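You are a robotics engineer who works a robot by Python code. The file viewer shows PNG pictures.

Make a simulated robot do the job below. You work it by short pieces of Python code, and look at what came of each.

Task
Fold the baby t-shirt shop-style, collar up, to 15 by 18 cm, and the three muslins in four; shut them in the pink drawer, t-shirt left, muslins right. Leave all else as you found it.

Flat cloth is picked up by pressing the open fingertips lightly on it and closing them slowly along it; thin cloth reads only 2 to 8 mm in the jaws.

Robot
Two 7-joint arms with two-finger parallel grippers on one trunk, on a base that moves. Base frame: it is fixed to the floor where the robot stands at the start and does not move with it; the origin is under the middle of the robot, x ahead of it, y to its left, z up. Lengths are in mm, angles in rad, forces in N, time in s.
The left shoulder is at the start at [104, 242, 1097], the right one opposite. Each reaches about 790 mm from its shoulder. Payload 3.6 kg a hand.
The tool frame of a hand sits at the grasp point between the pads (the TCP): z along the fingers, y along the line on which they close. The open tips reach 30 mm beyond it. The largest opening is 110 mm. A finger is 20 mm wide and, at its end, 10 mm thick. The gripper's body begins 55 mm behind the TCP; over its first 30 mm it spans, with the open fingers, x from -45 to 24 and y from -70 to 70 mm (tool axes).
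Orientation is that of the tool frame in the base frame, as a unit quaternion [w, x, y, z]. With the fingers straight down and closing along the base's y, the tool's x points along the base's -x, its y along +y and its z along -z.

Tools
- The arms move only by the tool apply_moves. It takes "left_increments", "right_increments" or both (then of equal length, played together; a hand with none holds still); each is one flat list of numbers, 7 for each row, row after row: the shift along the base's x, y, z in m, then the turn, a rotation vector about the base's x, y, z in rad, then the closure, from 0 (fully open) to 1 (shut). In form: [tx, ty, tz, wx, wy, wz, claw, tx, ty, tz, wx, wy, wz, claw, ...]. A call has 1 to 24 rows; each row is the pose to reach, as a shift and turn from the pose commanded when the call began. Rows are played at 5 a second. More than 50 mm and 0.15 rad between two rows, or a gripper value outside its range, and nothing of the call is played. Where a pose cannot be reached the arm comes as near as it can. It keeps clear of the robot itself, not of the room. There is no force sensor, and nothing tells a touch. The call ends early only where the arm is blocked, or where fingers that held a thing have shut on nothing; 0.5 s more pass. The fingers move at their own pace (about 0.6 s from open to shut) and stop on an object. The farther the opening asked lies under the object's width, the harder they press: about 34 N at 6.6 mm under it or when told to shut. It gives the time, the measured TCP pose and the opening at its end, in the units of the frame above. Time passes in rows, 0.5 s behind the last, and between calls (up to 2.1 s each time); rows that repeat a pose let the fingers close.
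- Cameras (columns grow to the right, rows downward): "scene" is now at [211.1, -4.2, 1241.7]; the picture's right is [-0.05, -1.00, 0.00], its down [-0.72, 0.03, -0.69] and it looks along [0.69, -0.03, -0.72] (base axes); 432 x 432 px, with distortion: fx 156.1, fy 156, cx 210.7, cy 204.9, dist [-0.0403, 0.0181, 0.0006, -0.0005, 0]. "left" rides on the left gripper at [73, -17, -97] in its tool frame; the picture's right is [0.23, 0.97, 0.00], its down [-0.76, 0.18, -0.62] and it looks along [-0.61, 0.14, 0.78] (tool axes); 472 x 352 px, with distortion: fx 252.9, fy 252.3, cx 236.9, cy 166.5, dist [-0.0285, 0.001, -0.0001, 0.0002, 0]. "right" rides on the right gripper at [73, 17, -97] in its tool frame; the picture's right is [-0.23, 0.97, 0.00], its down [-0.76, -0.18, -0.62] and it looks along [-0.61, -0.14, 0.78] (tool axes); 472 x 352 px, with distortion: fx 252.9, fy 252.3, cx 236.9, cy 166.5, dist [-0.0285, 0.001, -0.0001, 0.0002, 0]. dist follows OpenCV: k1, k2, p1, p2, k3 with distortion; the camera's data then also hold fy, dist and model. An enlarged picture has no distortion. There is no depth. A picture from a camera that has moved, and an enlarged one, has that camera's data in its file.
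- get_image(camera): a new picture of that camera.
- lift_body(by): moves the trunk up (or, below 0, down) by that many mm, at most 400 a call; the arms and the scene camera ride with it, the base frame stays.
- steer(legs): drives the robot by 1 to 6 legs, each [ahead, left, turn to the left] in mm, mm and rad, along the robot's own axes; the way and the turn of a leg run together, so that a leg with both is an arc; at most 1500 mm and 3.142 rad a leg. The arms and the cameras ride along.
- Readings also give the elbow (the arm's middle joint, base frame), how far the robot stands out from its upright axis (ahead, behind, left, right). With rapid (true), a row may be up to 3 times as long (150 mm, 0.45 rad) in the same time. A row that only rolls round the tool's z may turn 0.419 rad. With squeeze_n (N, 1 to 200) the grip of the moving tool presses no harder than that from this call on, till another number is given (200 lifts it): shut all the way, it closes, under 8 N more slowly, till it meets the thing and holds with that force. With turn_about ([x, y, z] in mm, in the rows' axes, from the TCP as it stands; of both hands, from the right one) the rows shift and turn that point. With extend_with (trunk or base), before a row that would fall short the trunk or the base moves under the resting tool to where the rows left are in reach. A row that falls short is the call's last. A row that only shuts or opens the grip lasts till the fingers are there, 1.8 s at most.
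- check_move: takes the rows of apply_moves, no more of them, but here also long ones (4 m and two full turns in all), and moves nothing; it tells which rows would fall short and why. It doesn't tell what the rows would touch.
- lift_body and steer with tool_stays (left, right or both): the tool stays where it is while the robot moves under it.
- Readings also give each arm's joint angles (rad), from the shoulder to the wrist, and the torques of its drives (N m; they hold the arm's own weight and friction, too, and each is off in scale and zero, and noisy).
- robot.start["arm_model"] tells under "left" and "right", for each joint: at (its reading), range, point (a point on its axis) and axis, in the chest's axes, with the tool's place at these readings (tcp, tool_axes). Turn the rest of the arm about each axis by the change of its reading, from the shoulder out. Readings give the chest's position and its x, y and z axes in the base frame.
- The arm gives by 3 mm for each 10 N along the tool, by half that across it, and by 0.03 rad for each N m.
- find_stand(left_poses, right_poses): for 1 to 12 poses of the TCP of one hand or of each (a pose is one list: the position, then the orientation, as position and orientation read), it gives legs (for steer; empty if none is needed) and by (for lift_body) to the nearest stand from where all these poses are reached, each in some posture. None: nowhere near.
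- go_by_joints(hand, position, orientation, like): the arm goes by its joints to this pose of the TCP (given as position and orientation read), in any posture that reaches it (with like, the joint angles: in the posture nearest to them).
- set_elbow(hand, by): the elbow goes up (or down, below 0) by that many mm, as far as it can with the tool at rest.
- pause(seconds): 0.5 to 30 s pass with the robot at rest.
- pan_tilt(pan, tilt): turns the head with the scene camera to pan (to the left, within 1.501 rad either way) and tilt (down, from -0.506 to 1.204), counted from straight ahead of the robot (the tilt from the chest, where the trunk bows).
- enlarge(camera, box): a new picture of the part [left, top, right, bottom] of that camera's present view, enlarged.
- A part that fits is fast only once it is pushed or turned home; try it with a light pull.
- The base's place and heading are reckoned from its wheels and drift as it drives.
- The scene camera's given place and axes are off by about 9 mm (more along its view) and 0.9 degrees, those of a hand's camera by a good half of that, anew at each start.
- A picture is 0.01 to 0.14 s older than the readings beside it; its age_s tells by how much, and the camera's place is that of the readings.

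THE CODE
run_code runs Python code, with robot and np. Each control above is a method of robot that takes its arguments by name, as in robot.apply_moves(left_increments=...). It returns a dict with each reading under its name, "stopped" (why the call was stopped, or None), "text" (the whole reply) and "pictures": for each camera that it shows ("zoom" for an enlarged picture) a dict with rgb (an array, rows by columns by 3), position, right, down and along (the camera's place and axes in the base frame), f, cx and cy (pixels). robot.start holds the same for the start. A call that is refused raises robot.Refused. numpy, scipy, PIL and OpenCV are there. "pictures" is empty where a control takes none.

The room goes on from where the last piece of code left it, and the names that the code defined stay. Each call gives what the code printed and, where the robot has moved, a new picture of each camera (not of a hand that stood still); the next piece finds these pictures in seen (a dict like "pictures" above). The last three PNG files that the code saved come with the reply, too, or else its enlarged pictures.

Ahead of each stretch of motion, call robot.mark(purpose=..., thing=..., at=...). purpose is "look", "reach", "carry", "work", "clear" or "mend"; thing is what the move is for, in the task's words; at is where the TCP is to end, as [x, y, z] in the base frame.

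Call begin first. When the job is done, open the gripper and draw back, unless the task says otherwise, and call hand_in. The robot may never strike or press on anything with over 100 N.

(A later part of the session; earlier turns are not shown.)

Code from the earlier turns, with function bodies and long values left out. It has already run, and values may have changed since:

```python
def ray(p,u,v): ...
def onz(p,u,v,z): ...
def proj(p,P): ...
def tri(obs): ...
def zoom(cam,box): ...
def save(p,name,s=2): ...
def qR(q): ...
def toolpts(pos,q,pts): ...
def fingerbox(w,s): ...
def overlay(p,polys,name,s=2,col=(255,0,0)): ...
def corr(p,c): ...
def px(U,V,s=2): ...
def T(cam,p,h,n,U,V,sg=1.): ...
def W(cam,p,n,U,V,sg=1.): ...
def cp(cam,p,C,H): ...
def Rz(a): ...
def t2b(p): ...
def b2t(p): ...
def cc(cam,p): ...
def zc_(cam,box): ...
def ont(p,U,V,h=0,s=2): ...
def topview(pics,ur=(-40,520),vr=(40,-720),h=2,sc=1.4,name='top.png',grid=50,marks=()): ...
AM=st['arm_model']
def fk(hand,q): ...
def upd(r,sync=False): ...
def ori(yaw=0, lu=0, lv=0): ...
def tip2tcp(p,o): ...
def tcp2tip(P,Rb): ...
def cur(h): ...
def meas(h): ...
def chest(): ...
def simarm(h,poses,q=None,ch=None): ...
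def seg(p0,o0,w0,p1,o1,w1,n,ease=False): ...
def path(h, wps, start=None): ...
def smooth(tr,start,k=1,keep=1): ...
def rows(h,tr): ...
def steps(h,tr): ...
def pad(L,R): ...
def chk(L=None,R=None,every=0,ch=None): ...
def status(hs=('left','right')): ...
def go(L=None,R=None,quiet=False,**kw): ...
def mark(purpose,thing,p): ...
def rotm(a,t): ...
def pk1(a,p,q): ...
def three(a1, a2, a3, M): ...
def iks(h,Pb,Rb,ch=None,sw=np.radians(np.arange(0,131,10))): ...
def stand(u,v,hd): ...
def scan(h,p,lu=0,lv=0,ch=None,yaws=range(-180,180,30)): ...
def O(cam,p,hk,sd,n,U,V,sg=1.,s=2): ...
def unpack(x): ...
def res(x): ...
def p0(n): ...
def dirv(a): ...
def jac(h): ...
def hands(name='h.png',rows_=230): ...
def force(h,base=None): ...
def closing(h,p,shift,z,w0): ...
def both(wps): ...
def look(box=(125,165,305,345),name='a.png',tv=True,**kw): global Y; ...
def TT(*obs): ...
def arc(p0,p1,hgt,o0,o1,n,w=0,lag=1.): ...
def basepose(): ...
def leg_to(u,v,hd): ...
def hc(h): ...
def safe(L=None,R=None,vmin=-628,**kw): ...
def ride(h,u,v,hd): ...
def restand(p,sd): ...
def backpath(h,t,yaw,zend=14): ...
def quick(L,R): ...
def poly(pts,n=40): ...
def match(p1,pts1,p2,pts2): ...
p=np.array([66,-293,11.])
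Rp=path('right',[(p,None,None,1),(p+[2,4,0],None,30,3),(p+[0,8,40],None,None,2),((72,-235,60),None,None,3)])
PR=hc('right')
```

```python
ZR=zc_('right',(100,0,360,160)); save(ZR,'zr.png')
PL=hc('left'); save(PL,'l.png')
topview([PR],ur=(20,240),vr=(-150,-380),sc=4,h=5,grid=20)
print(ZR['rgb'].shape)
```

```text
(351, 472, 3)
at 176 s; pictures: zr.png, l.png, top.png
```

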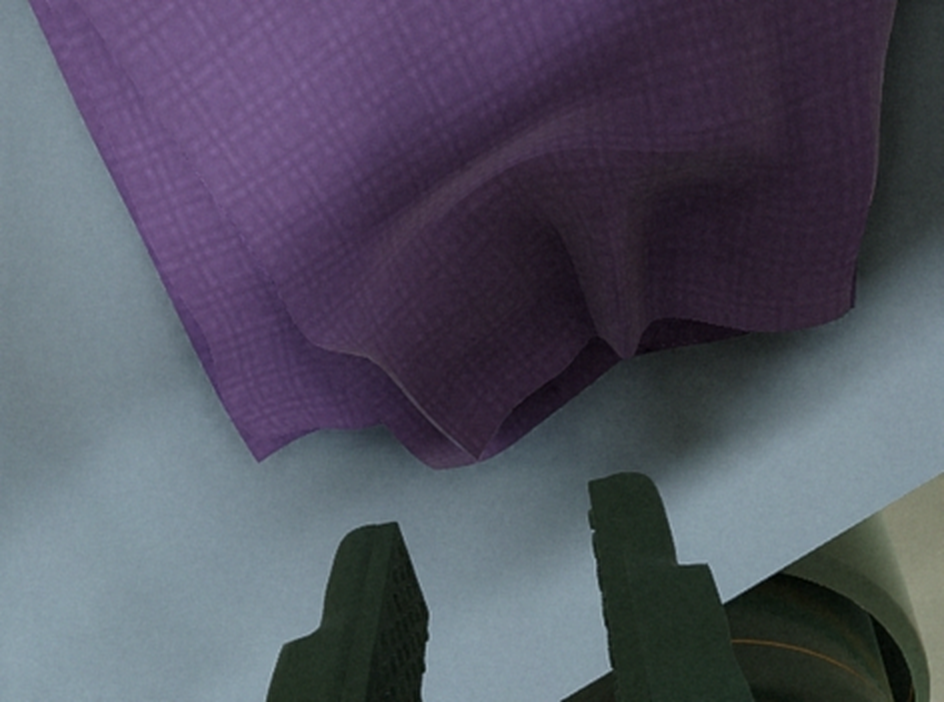

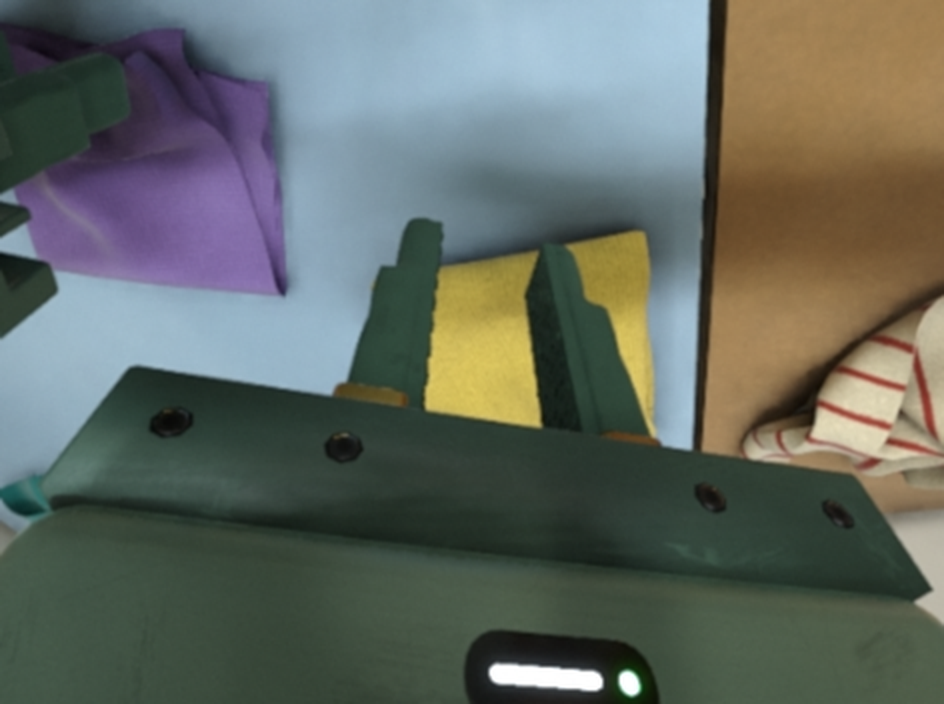

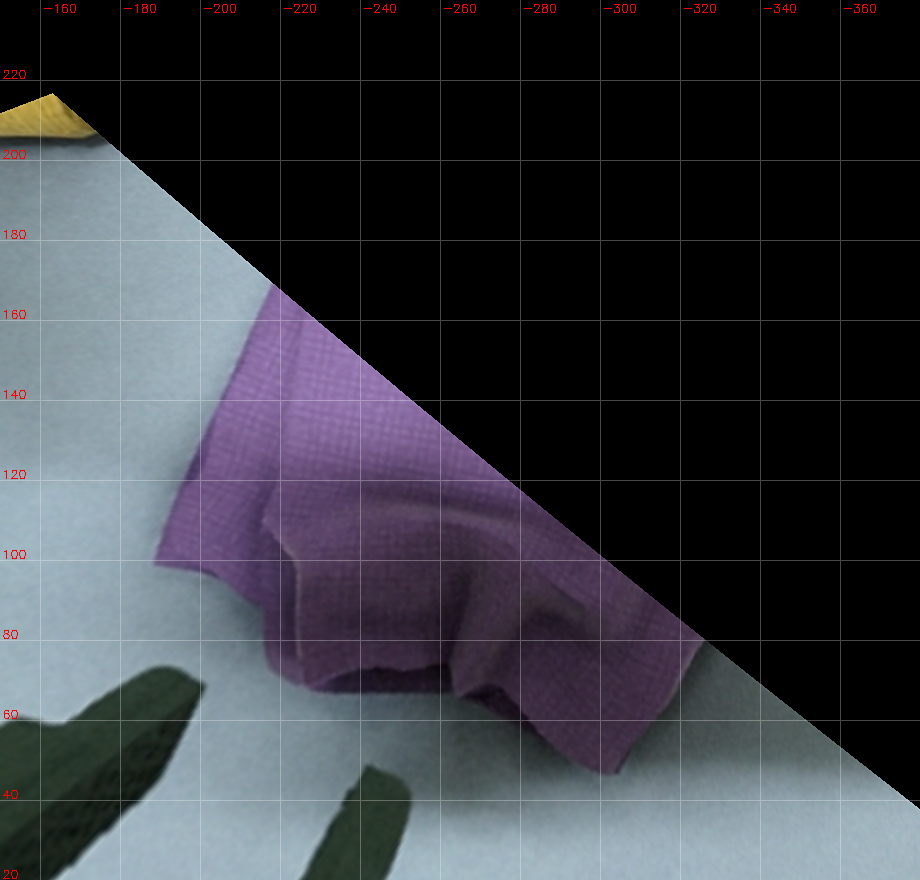

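```python
ZL=zc_('left',(0,0,160,160)); save(ZL,'zl.png'); print(ZL['rgb'].shape)
ZS=zc_('scene',(180,255,245,290)); save(ZS,'zs.png')
```

```text
(351, 472, 3)
at 176 s; pictures: zl.png, zs.png
```

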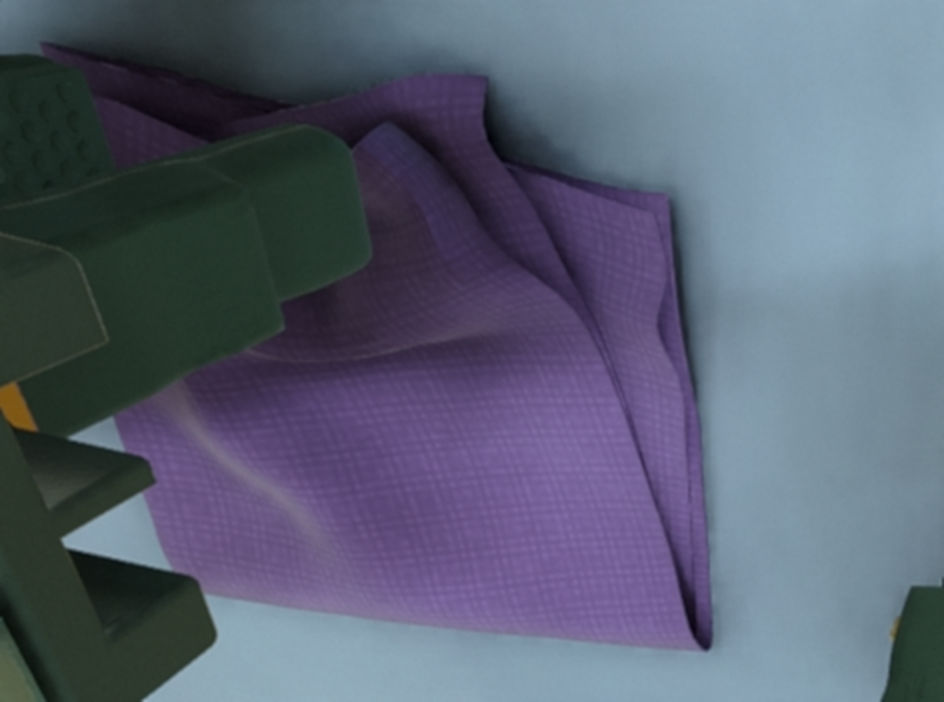

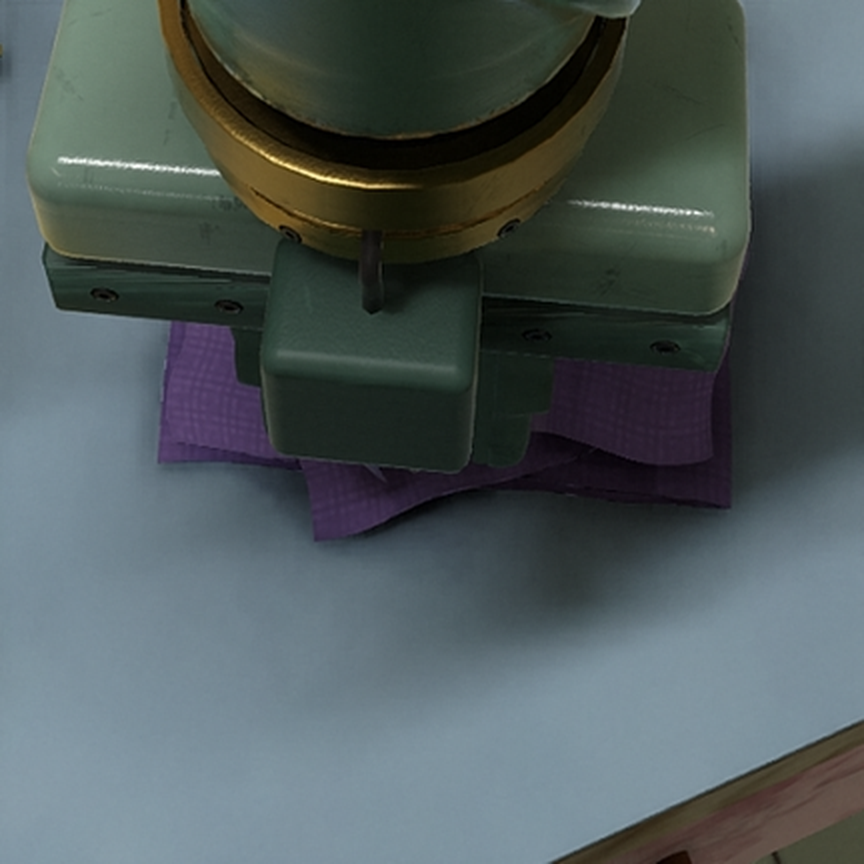

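```python
print('B',TT((ZL,487,77),(ZS,315,541)))
print('C',TT((ZL,390,123),(ZS,385,482)),TT((ZL,390,123),(ZR,478,460)))
print('D',TT((ZL,668,194),(ZS,158,463),(ZR,258,462)))
print('A',TT((ZL,655,210),(ZS,165,442)))
print('E',TT((ZL,42,42),(ZS,730,508),(ZR,853,308)))
print('far-left',ont(ZL,710,650,4))
print('top closed', TT((ZS,712,460),(ZR,850,312)))
print('B edge kink',TT((ZL,430,76),(ZS,345,535)))
```

```text
B (array([  74.2, -213.9,   -2.1]), [0.6, 0.6])
C (array([  76.7, -231.6,    9.1]), [0.6, 0.6]) (array([  73.9, -228.7,   14.3]), [2.5, 2.5])
D (array([ 100.3, -186.1,    2.5]), [1.6, 1.3, 2.5])
A (array([ 104.1, -188.6,    4.5]), [0.7, 0.7])
E (array([  46. , -303.1,   -0.1]), [2.0, 1.2, 2.6])
far-left [ 210.8 -230.4    4. ]
top closed (array([  52.5, -300.7,   18.2]), [1.5, 1.5])
B edge kink (array([  70.9, -220.2,    5.6]), [0.1, 0.1])
at 176 s; pictures: none, as the robot has not moved
```

```python
e1=dirv(-26); e2=dirv(64); D0=np.array([100.3,-186.1,0])
print(e1,e2)
pB=D0-9*e1-42*e2
print(pB)
mark('reach','purple muslin',pB+[0,0,4])
R=path('right',[(pB+[0,0,14],None,28,3,'e')])
safe(None,R)
ZR=zc_('right',(140,40,340,190)); save(ZR,'zr.png')
ZL=zc_('left',(0,0,160,160)); save(ZL,'zl.png')
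ZS=zc_('scene',(180,255,245,290)); save(ZS,'zs.png')
```

```text
[ 0.899 -0.438  0.   ] [0.438 0.899 0.   ]
[  73.799 -219.904    0.   ]
t 177.1
right tip [  74.1 -219.6   14.5] d [0.3 0.3 0.5] rot 0.005 w 27.0 elb [  29. -505.  253.] q [ 1.59  0.2  -1.68  2.03 -2.42  1.86  1.38] tq [13.3 -0.1  4.2  2.4 -0.1 -0.   0.2]
at 177 s; pictures: scene, right, zr.png, zl.png, zs.png
```

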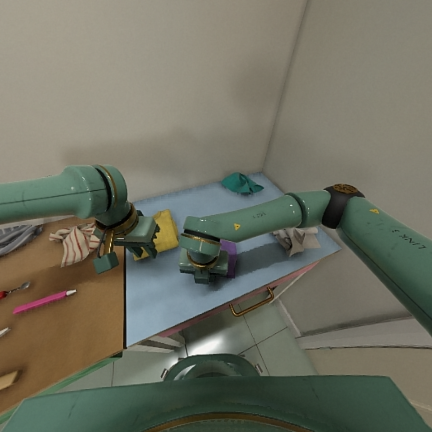

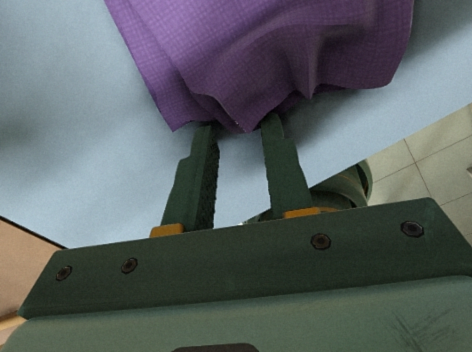

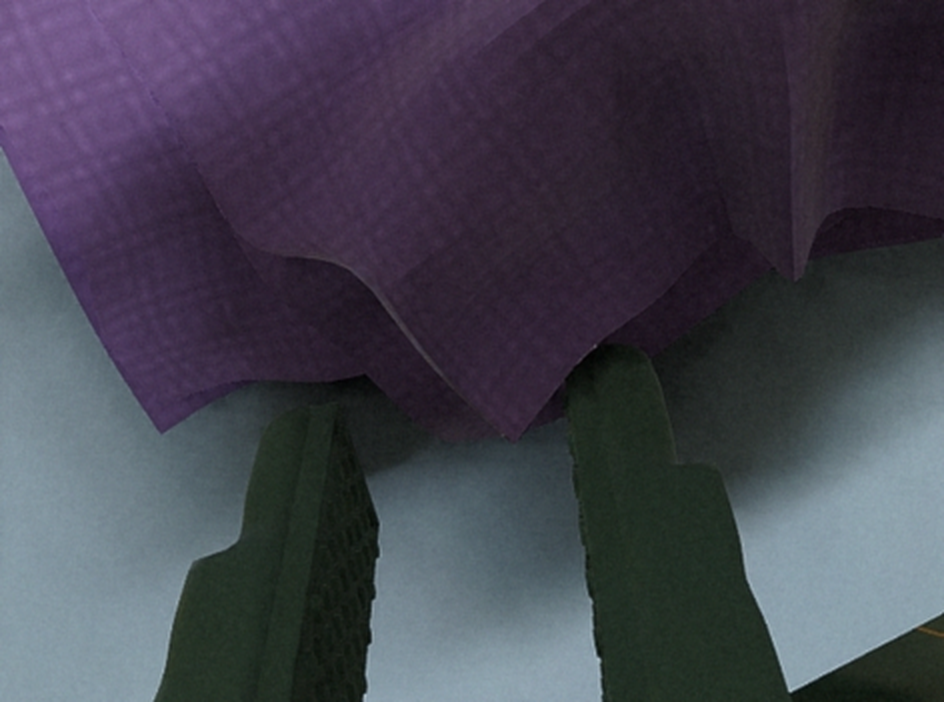

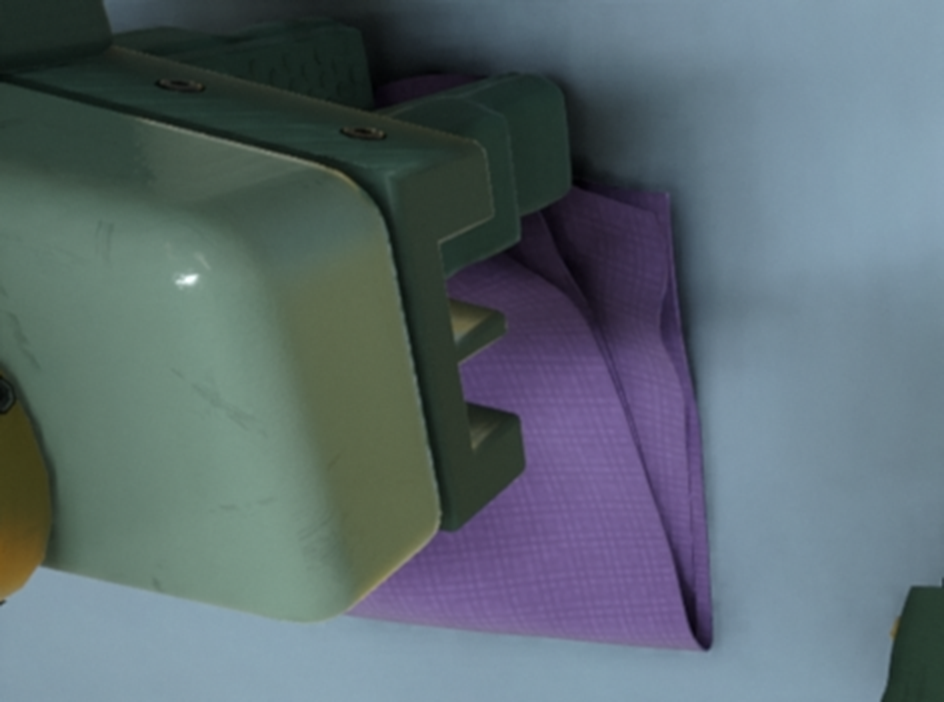

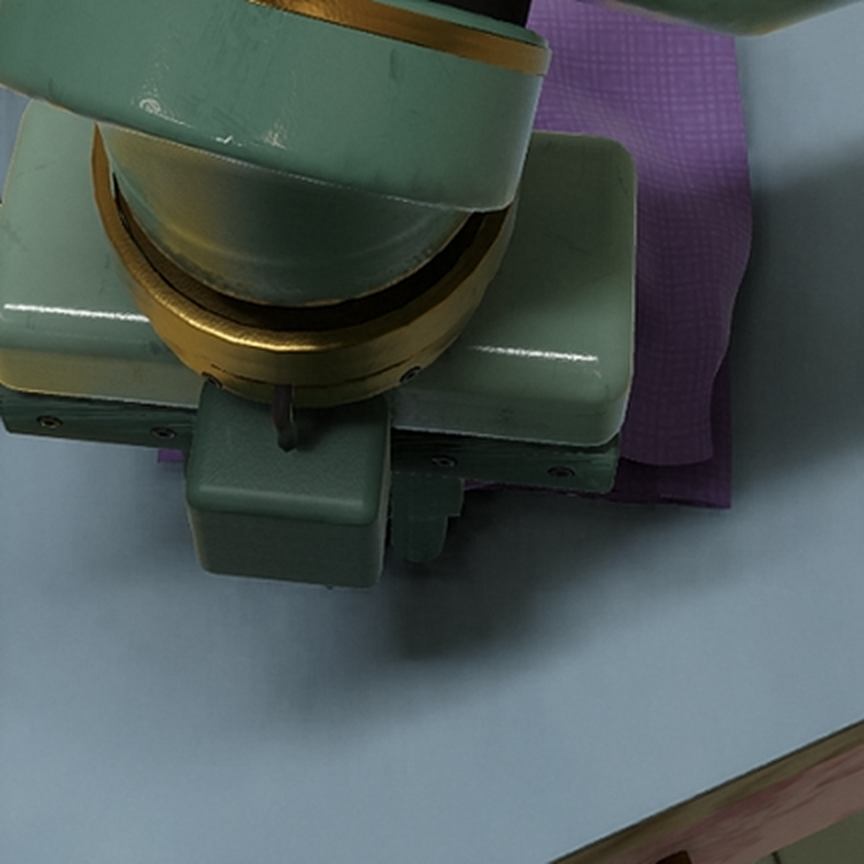

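```python
p=pB+3.5*e1
R=path('right',[(p+[0,0,7.5],None,28,2)])+closing('right',p,e2*10,7.5,28)
safe(None,R)
ZR=zc_('right',(140,40,340,190)); save(ZR,'zr.png')
ZL=zc_('left',(0,0,160,160)); save(ZL,'zl.png')
```

```text
t 179.0
right tip [  81.3 -211.6    8.1] d [-0.1  0.9  0.6] rot 0.003 w 1.9 elb [  32. -497.  249.] q [ 1.58  0.17 -1.68  1.98 -2.42  1.84  1.37] tq [12.5 -0.2  4.   1.5 -0.1 -0.1  0.1]
at 179 s; pictures: scene, right, zr.png, zl.png
```

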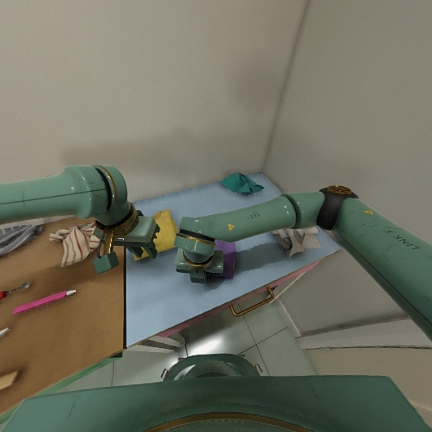

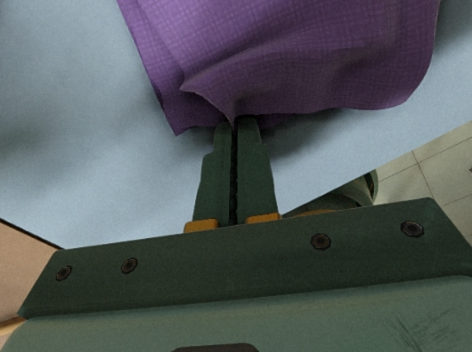

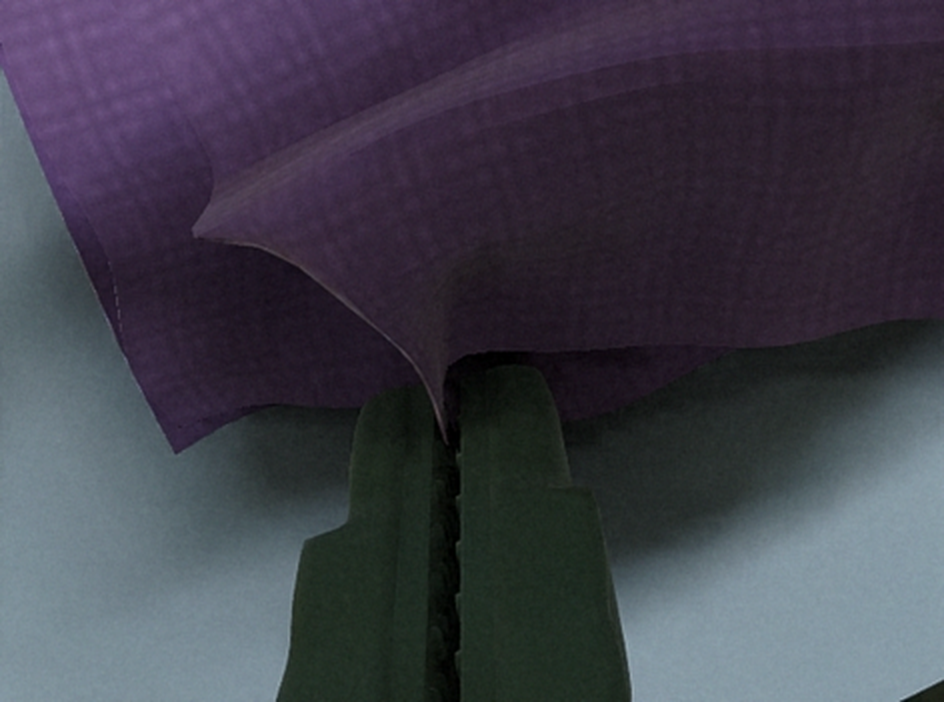

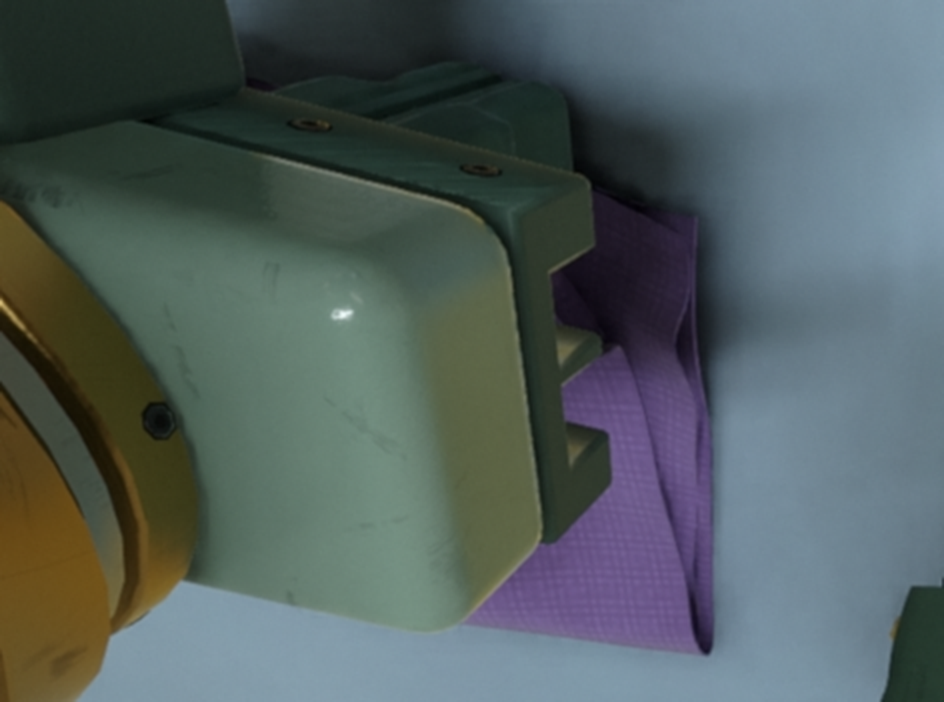

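```python
p0=cur('right')[0]
p1=p0+e2*22+e1*7; p1[2]=20
mark('work','purple muslin',p1)
R=path('right',[(p0+e2*5+[0,0,9],None,0,1),(p1,ori(-211),0,3)])
safe(None,R)
ZR=zc_('right',(100,0,400,200)); save(ZR,'zr.png')
ZS=zc_('scene',(175,235,250,295)); save(ZS,'zs.png')
ZL=zc_('left',(0,0,160,160)); save(ZL,'zl.png')
```

```text
t 180.3
right tip [  97.2 -194.9   20.3] d [-0.   0.8  0.3] rot 0.008 w 1.9 elb [  41. -478.  254.] q [ 1.6   0.11 -1.65  1.9  -2.4   1.88  1.42] tq [13.7 -0.3  4.5  2.2 -0.   0.   0.1]
at 180 s; pictures: scene, right, zr.png, zs.png, zl.png
```

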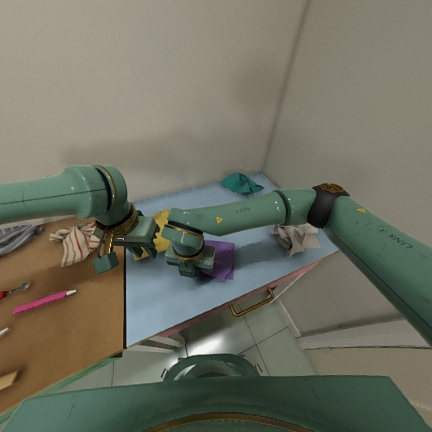

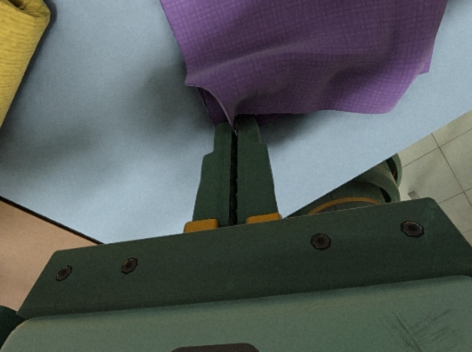

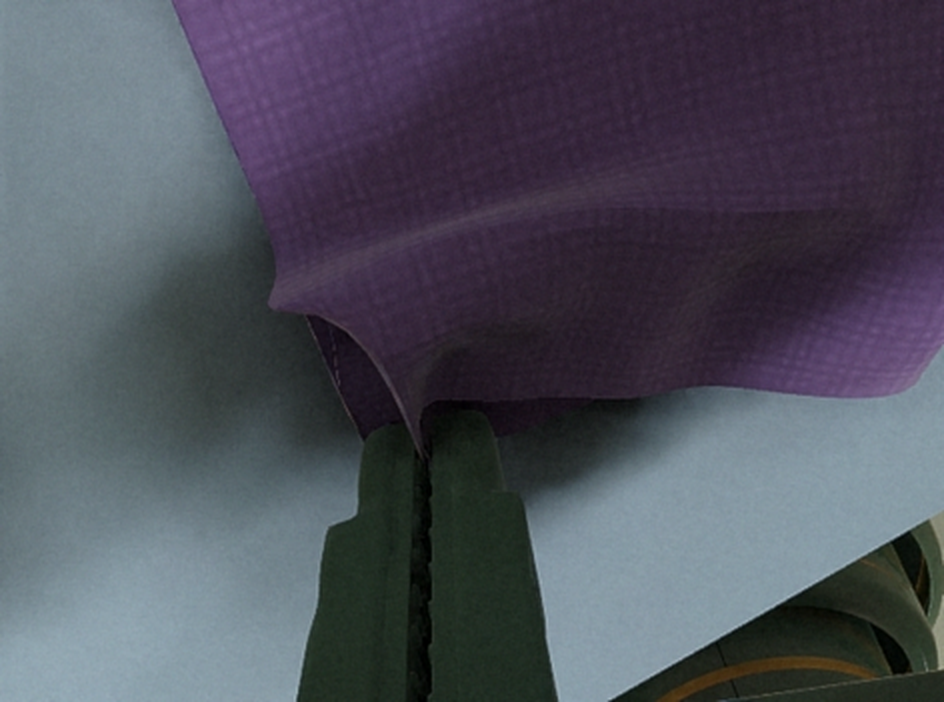

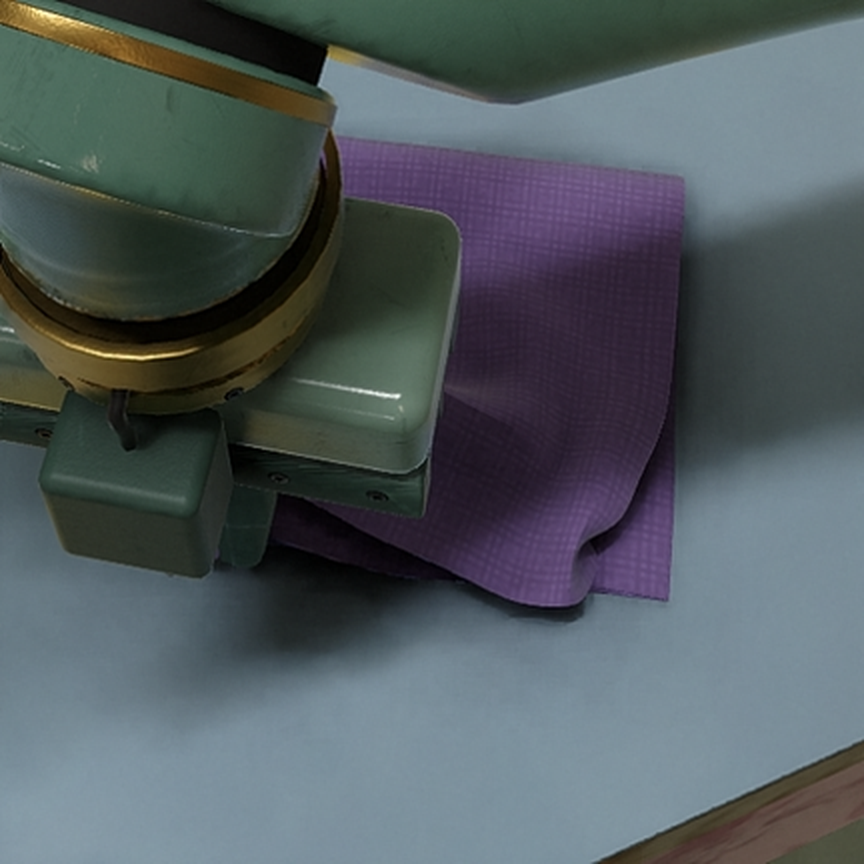

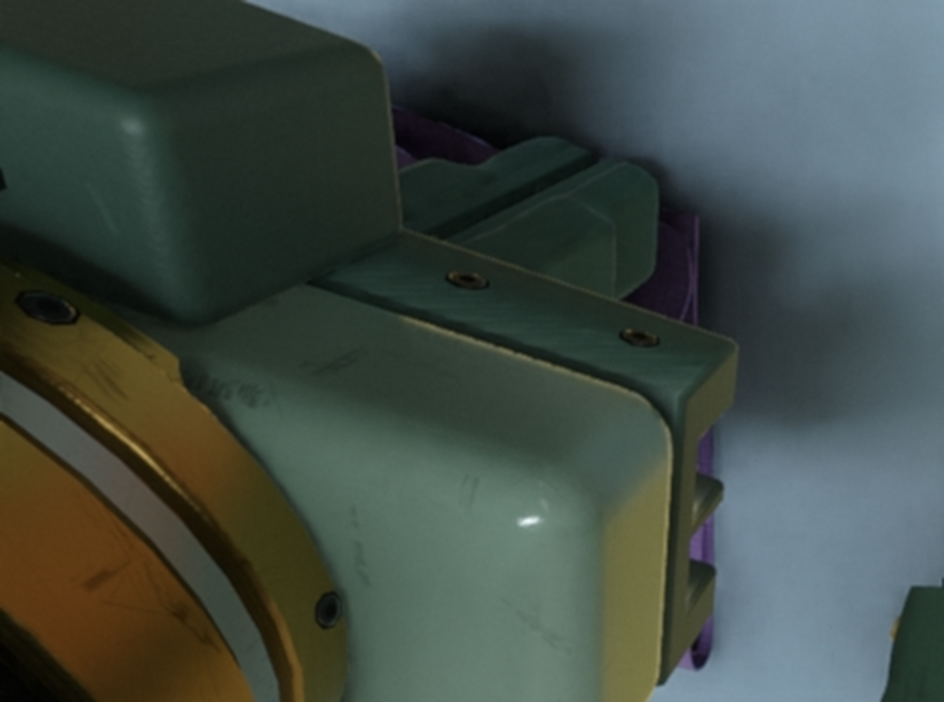

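```python
p0=cur('right')[0]
p1=p0-e2*2+e1*2; p1[2]=12
p2=np.array([75,-400,90.])
mark('clear','purple muslin',p2)
R=path('right',[(p1,None,0,1),(None,None,22,2),(p1-e1*14+[0,0,12],None,24,1),(p1-e1*22-e2*20+[0,0,45],None,40,1),(p2,ori(-190),96,6,'e')])
print(quick(None,R))
safe(None,R)
look(box=(165,215,265,305),ur=(0,260),vr=(-140,-400),sc=3,grid=20)
hands()
```

```text
('every row is in reach', (np.float64(-641.0), array([ 1.83,  0.78, -1.64,  2.21, -2.17,  1.83,  0.68])))
Traceback (most recent call last):
  File "code100", line 7, in <module>
    safe(None,R)
    ~~~~^^^^^^^^
  File "code44", line 11, in safe
    assert E[:,1].min()>vmin and E[:,2].min()>100,(h,E[:,1].min(),E[:,2].min())
           ^^^^^^^^^^^^^^^^^^^^^^^^^^^^^^^^^^^^^^
AssertionError: ('right', np.float64(-641.1111275718268), np.float64(249.73678057604394))
at 180 s; pictures: scene
```

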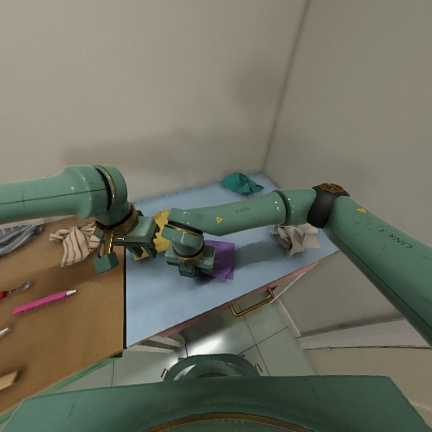

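```python
import linecache
ks=[k for k in linecache.cache if str(k).startswith('code')]
ks=sorted(ks,key=lambda k:int(k[4:]))
print(len(ks),ks[-5:])
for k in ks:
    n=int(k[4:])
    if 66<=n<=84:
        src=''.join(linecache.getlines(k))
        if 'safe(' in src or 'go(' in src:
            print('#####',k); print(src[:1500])
```

```text
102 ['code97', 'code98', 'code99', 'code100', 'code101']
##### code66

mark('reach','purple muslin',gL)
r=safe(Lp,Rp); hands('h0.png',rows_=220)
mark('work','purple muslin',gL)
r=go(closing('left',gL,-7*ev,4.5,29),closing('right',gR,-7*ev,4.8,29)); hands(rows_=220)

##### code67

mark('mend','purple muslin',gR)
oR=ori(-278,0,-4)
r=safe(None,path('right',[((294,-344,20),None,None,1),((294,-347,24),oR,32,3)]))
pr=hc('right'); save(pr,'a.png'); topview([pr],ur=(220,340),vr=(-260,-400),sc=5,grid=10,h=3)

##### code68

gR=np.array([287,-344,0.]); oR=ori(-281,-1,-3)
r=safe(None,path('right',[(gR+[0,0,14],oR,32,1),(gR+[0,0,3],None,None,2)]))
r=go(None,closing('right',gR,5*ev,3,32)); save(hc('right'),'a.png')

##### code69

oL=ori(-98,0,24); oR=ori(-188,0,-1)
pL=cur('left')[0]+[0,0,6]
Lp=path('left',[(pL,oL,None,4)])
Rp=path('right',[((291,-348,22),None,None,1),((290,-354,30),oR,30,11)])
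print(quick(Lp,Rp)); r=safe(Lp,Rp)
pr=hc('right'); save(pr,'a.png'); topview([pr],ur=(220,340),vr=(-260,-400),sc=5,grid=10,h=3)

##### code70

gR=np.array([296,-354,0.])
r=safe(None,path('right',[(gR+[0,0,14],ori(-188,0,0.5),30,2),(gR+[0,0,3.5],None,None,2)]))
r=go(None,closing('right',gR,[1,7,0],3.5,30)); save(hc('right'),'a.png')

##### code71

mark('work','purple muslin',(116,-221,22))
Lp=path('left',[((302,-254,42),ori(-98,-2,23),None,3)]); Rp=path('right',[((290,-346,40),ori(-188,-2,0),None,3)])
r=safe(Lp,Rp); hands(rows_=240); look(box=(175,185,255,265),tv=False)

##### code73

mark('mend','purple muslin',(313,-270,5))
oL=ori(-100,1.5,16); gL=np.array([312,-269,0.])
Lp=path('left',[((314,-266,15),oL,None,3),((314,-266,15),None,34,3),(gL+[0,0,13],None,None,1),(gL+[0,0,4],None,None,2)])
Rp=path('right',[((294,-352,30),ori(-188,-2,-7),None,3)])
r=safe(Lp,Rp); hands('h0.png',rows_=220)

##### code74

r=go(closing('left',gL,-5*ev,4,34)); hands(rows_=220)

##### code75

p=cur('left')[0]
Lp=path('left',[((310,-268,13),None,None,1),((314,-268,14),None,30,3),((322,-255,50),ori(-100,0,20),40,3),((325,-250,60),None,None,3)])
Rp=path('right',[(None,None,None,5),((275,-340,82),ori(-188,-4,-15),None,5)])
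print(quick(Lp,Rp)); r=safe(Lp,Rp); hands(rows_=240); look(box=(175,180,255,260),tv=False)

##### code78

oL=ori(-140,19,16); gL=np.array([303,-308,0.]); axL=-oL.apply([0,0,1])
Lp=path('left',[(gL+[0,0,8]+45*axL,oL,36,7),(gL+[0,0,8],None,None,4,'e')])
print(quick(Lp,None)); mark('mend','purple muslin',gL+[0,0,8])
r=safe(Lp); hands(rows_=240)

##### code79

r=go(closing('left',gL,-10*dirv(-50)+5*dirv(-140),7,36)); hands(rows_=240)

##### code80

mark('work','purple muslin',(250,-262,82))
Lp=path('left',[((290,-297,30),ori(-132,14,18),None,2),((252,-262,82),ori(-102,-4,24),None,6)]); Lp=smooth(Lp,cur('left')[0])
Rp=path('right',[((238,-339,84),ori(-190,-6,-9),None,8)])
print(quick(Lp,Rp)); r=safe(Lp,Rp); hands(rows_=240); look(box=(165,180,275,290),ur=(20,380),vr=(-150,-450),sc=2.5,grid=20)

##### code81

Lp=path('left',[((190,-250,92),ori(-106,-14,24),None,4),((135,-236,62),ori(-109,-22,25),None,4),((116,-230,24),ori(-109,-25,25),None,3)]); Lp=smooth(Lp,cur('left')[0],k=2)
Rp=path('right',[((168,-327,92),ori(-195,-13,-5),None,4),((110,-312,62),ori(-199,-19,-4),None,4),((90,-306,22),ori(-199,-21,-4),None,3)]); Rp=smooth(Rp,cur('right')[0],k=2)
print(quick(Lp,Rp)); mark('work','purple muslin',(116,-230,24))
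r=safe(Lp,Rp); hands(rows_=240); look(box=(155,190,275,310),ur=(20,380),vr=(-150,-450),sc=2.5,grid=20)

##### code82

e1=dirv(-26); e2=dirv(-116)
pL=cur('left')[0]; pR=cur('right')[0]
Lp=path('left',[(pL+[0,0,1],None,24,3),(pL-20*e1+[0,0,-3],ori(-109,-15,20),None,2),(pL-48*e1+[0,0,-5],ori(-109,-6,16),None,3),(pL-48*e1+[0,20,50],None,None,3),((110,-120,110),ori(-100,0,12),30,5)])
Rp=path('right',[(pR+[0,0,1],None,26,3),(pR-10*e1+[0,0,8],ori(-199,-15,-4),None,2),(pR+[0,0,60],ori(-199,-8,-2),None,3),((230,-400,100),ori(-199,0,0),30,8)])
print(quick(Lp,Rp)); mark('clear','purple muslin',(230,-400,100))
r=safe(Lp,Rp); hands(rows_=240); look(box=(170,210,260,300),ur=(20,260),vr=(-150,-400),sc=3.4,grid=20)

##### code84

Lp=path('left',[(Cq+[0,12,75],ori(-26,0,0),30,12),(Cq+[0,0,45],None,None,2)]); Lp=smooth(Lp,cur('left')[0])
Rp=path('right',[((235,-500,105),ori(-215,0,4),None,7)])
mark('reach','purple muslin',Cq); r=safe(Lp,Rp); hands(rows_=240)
at 180 s; pictures: none, as the robot has not moved
```

```python
p0=cur('right')[0]
p1=p0-e2*2+e1*2; p1[2]=12
rel=[(p1,None,0,1),(None,None,22,2),(p1-e1*14+[0,0,12],None,24,1),(p1-e1*22-e2*20+[0,0,45],None,28,1)]
for yaw in (-180,-225,-270):
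  for lu,lv in ((0,25),(10,25),(0,35),(-10,30)):
    R=path('right',rel+[((170,-530,90),ori(yaw,lu,lv),28,12),((180,-564,10),None,None,3)])
    s=simarm('right',[tip2tcp(p,o) for p,o,w in R]); E=np.array([x[1] for x in s])
    print(yaw,lu,lv,'elb min v',E[:,1].min().round(),'end',E[-1].round(),s[-1][0].round(2),'err',round(max(x[3] for x in s),1))
YG=zc_('scene',(262,212,327,267)); save(YG,'yg2.png')
print(AM['right']['range'])
```

```text
-180 0 25 elb min v -610.0 end [ -42. -610.  331.] [ 1.89  0.61 -2.06  1.64 -2.39  1.7   0.25] err 0.0
-180 10 25 elb min v -587.0 end [ -17. -586.  331.] [ 1.89  0.5  -2.09  1.45 -2.27  1.81  0.07] err 0.0
-180 0 35 elb min v -586.0 end [ -18. -586.  341.] [ 1.93  0.49 -2.19  1.64 -2.47  1.77  0.36] err 0.0
-180 -10 30 elb min v -618.0 end [ -51. -618.  336.] [ 1.92  0.64 -2.13  1.8  -2.59  1.65  0.49] err 0.0
-225 0 25 elb min v -616.0 end [ -49. -616.  311.] [ 1.8   0.64 -1.93  1.64 -2.51  1.81  0.96] err 0.0
-225 10 25 elb min v -593.0 end [ -23. -592.  315.] [ 1.82  0.52 -1.98  1.45 -2.39  1.91  0.8 ] err 0.0
-225 0 35 elb min v -595.0 end [ -25. -595.  321.] [ 1.85  0.53 -2.06  1.64 -2.59  1.89  1.06] err 0.0
-225 -10 30 elb min v -625.0 end [ -61. -625.  311.] [ 1.81  0.69 -1.98  1.8  -2.7   1.77  1.17] err 0.0
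-270 0 25 elb min v -620.0 end [ -56. -619.  288.] [ 1.7   0.66 -1.78  1.64 -2.64  1.93  1.65] err 0.0
-270 10 25 elb min v -598.0 end [ -28. -596.  296.] [ 1.74  0.55 -1.85  1.45 -2.53  2.02  1.51] err 0.0
-270 0 35 elb min v -601.0 end [ -34. -601.  297.] [ 1.75  0.57 -1.92  1.64 -2.75  2.01  1.73] err 0.0
-270 -10 30 elb min v -630.0 end [ -70. -629.  284.] [ 1.68  0.72 -1.81  1.8  -2.84  1.89  1.83] err 0.0
[[-1.15192, 2.96706], [-0.40143, 2.56563], [-2.56563, 2.56563], [0.03491, 2.51327], [-2.86234, 2.86234], [-2.86234, 2.86234], [-3.00197, 3.00197]]
at 180 s; pictures: yg2.png
```

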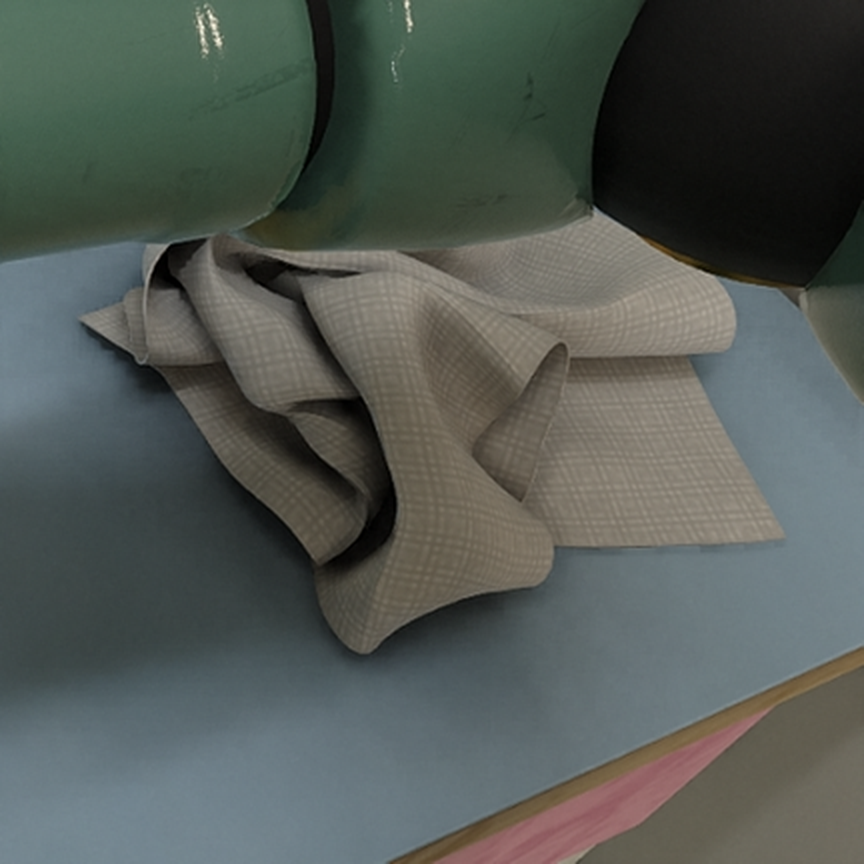

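```python
p2=np.array([178,-540,85.])
R=path('right',rel+[(p2,ori(-200,6,25),28,11)]); R=R[:4]+smooth(R[4:],R[3][0],k=1)
print(quick(None,R))
mark('clear','purple muslin',p2)
safe(None,R)
look(box=(165,215,265,305),ur=(0,260),vr=(-140,-400),sc=3,grid=20)
hands()
```

```text
('every row is in reach', (np.float64(-596.0), array([ 2.03,  0.55, -2.01,  1.63, -2.3 ,  1.96,  0.42])))
t 184.4
right tip [ 178.5 -539.7   85.4] d [0.5 0.3 0.4] rot 0.008 w 28.5 elb [ -32. -596.  371.] q [ 2.02  0.55 -2.    1.63 -2.31  1.96  0.43] tq [16.4 -0.3  3.9 -1.2 -0.5  0.1  0.2]
at 184 s; pictures: scene, right, a.png, top.png, h.png
```

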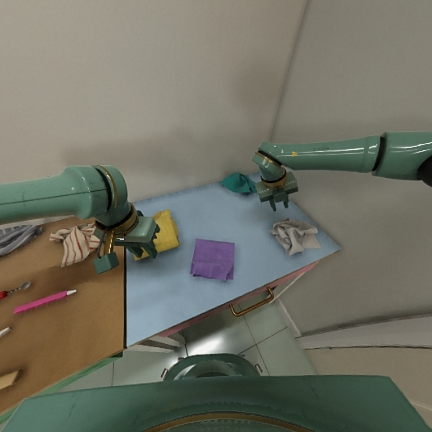

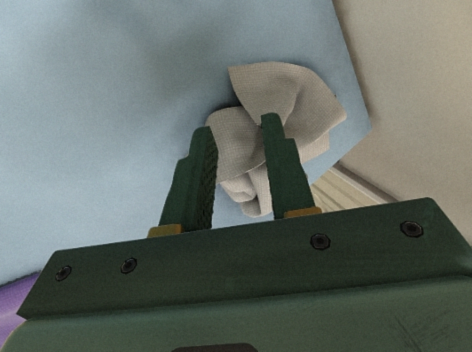

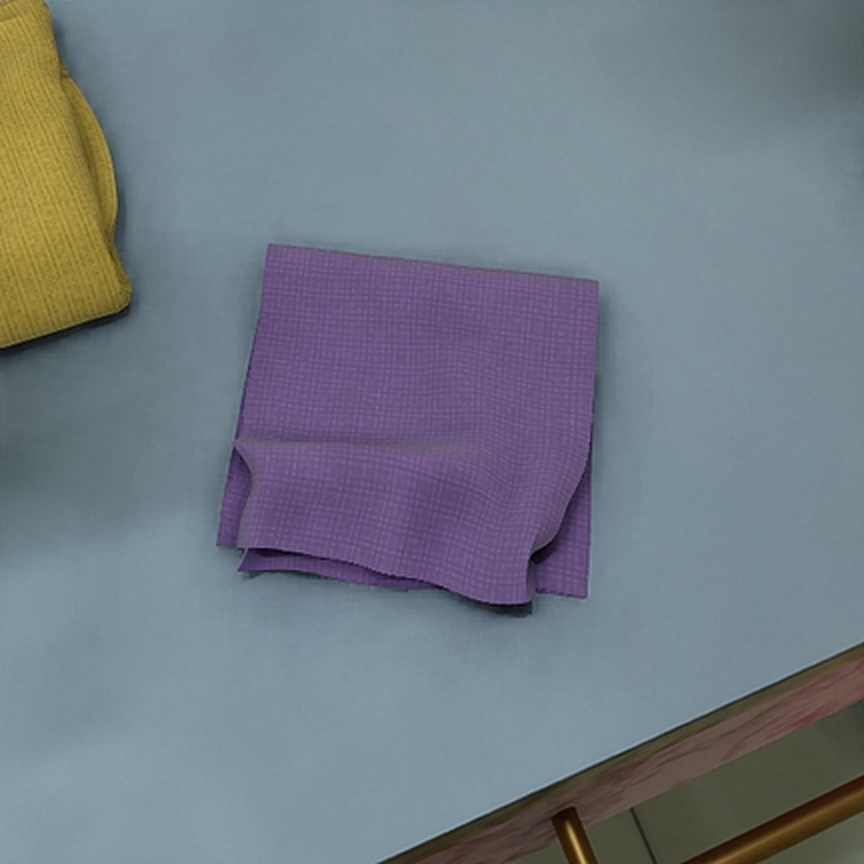

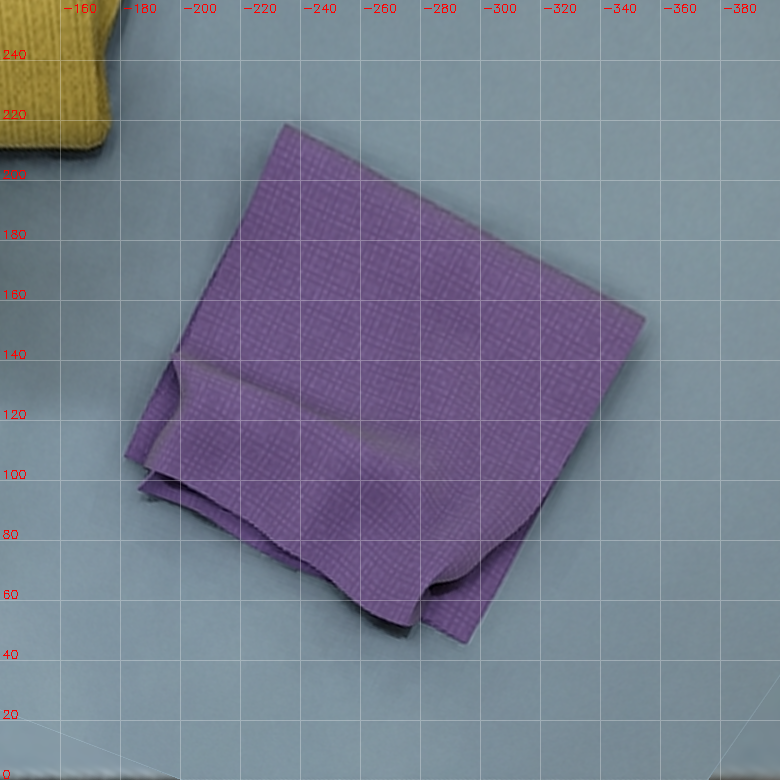

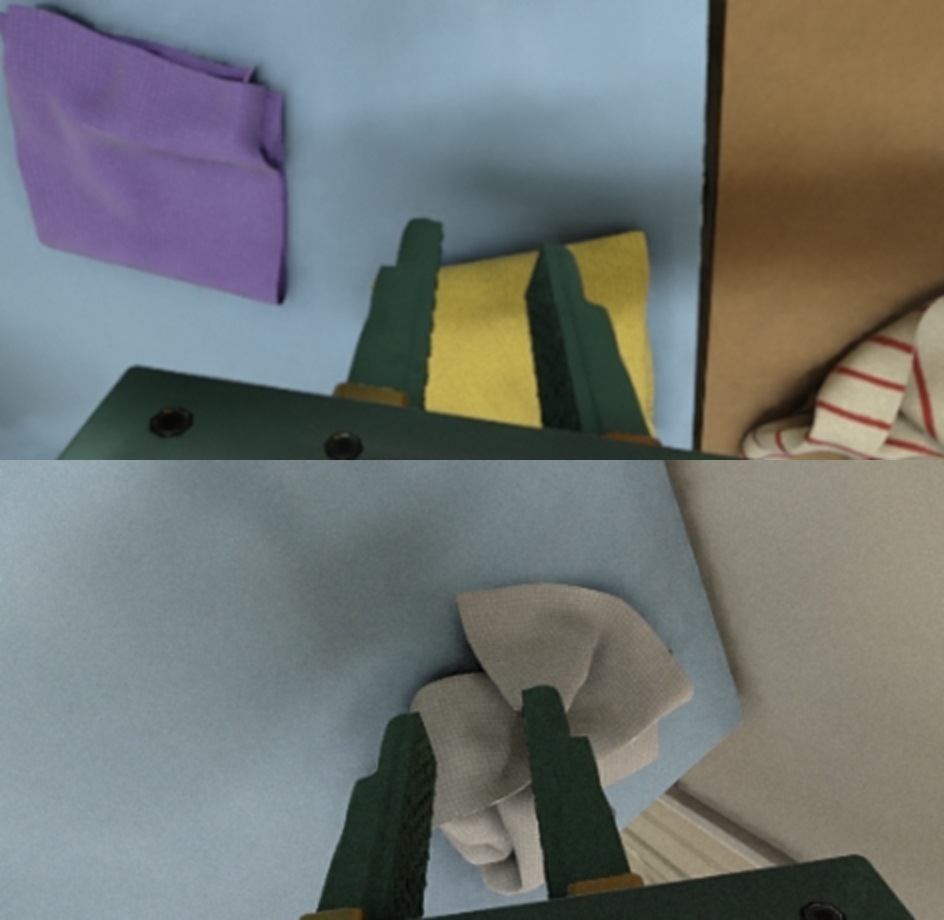

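```python
YG=zc_('scene',(264,205,324,265)); save(YG,'yg2.png')
ZG=zc_('right',(170,40,380,220)); save(ZG,'zg.png')
topview([YG],ur=(0,220),vr=(-460,-700),sc=3.6,grid=20,h=10)
```

```text
at 184 s; pictures: yg2.png, zg.png, top.png
```

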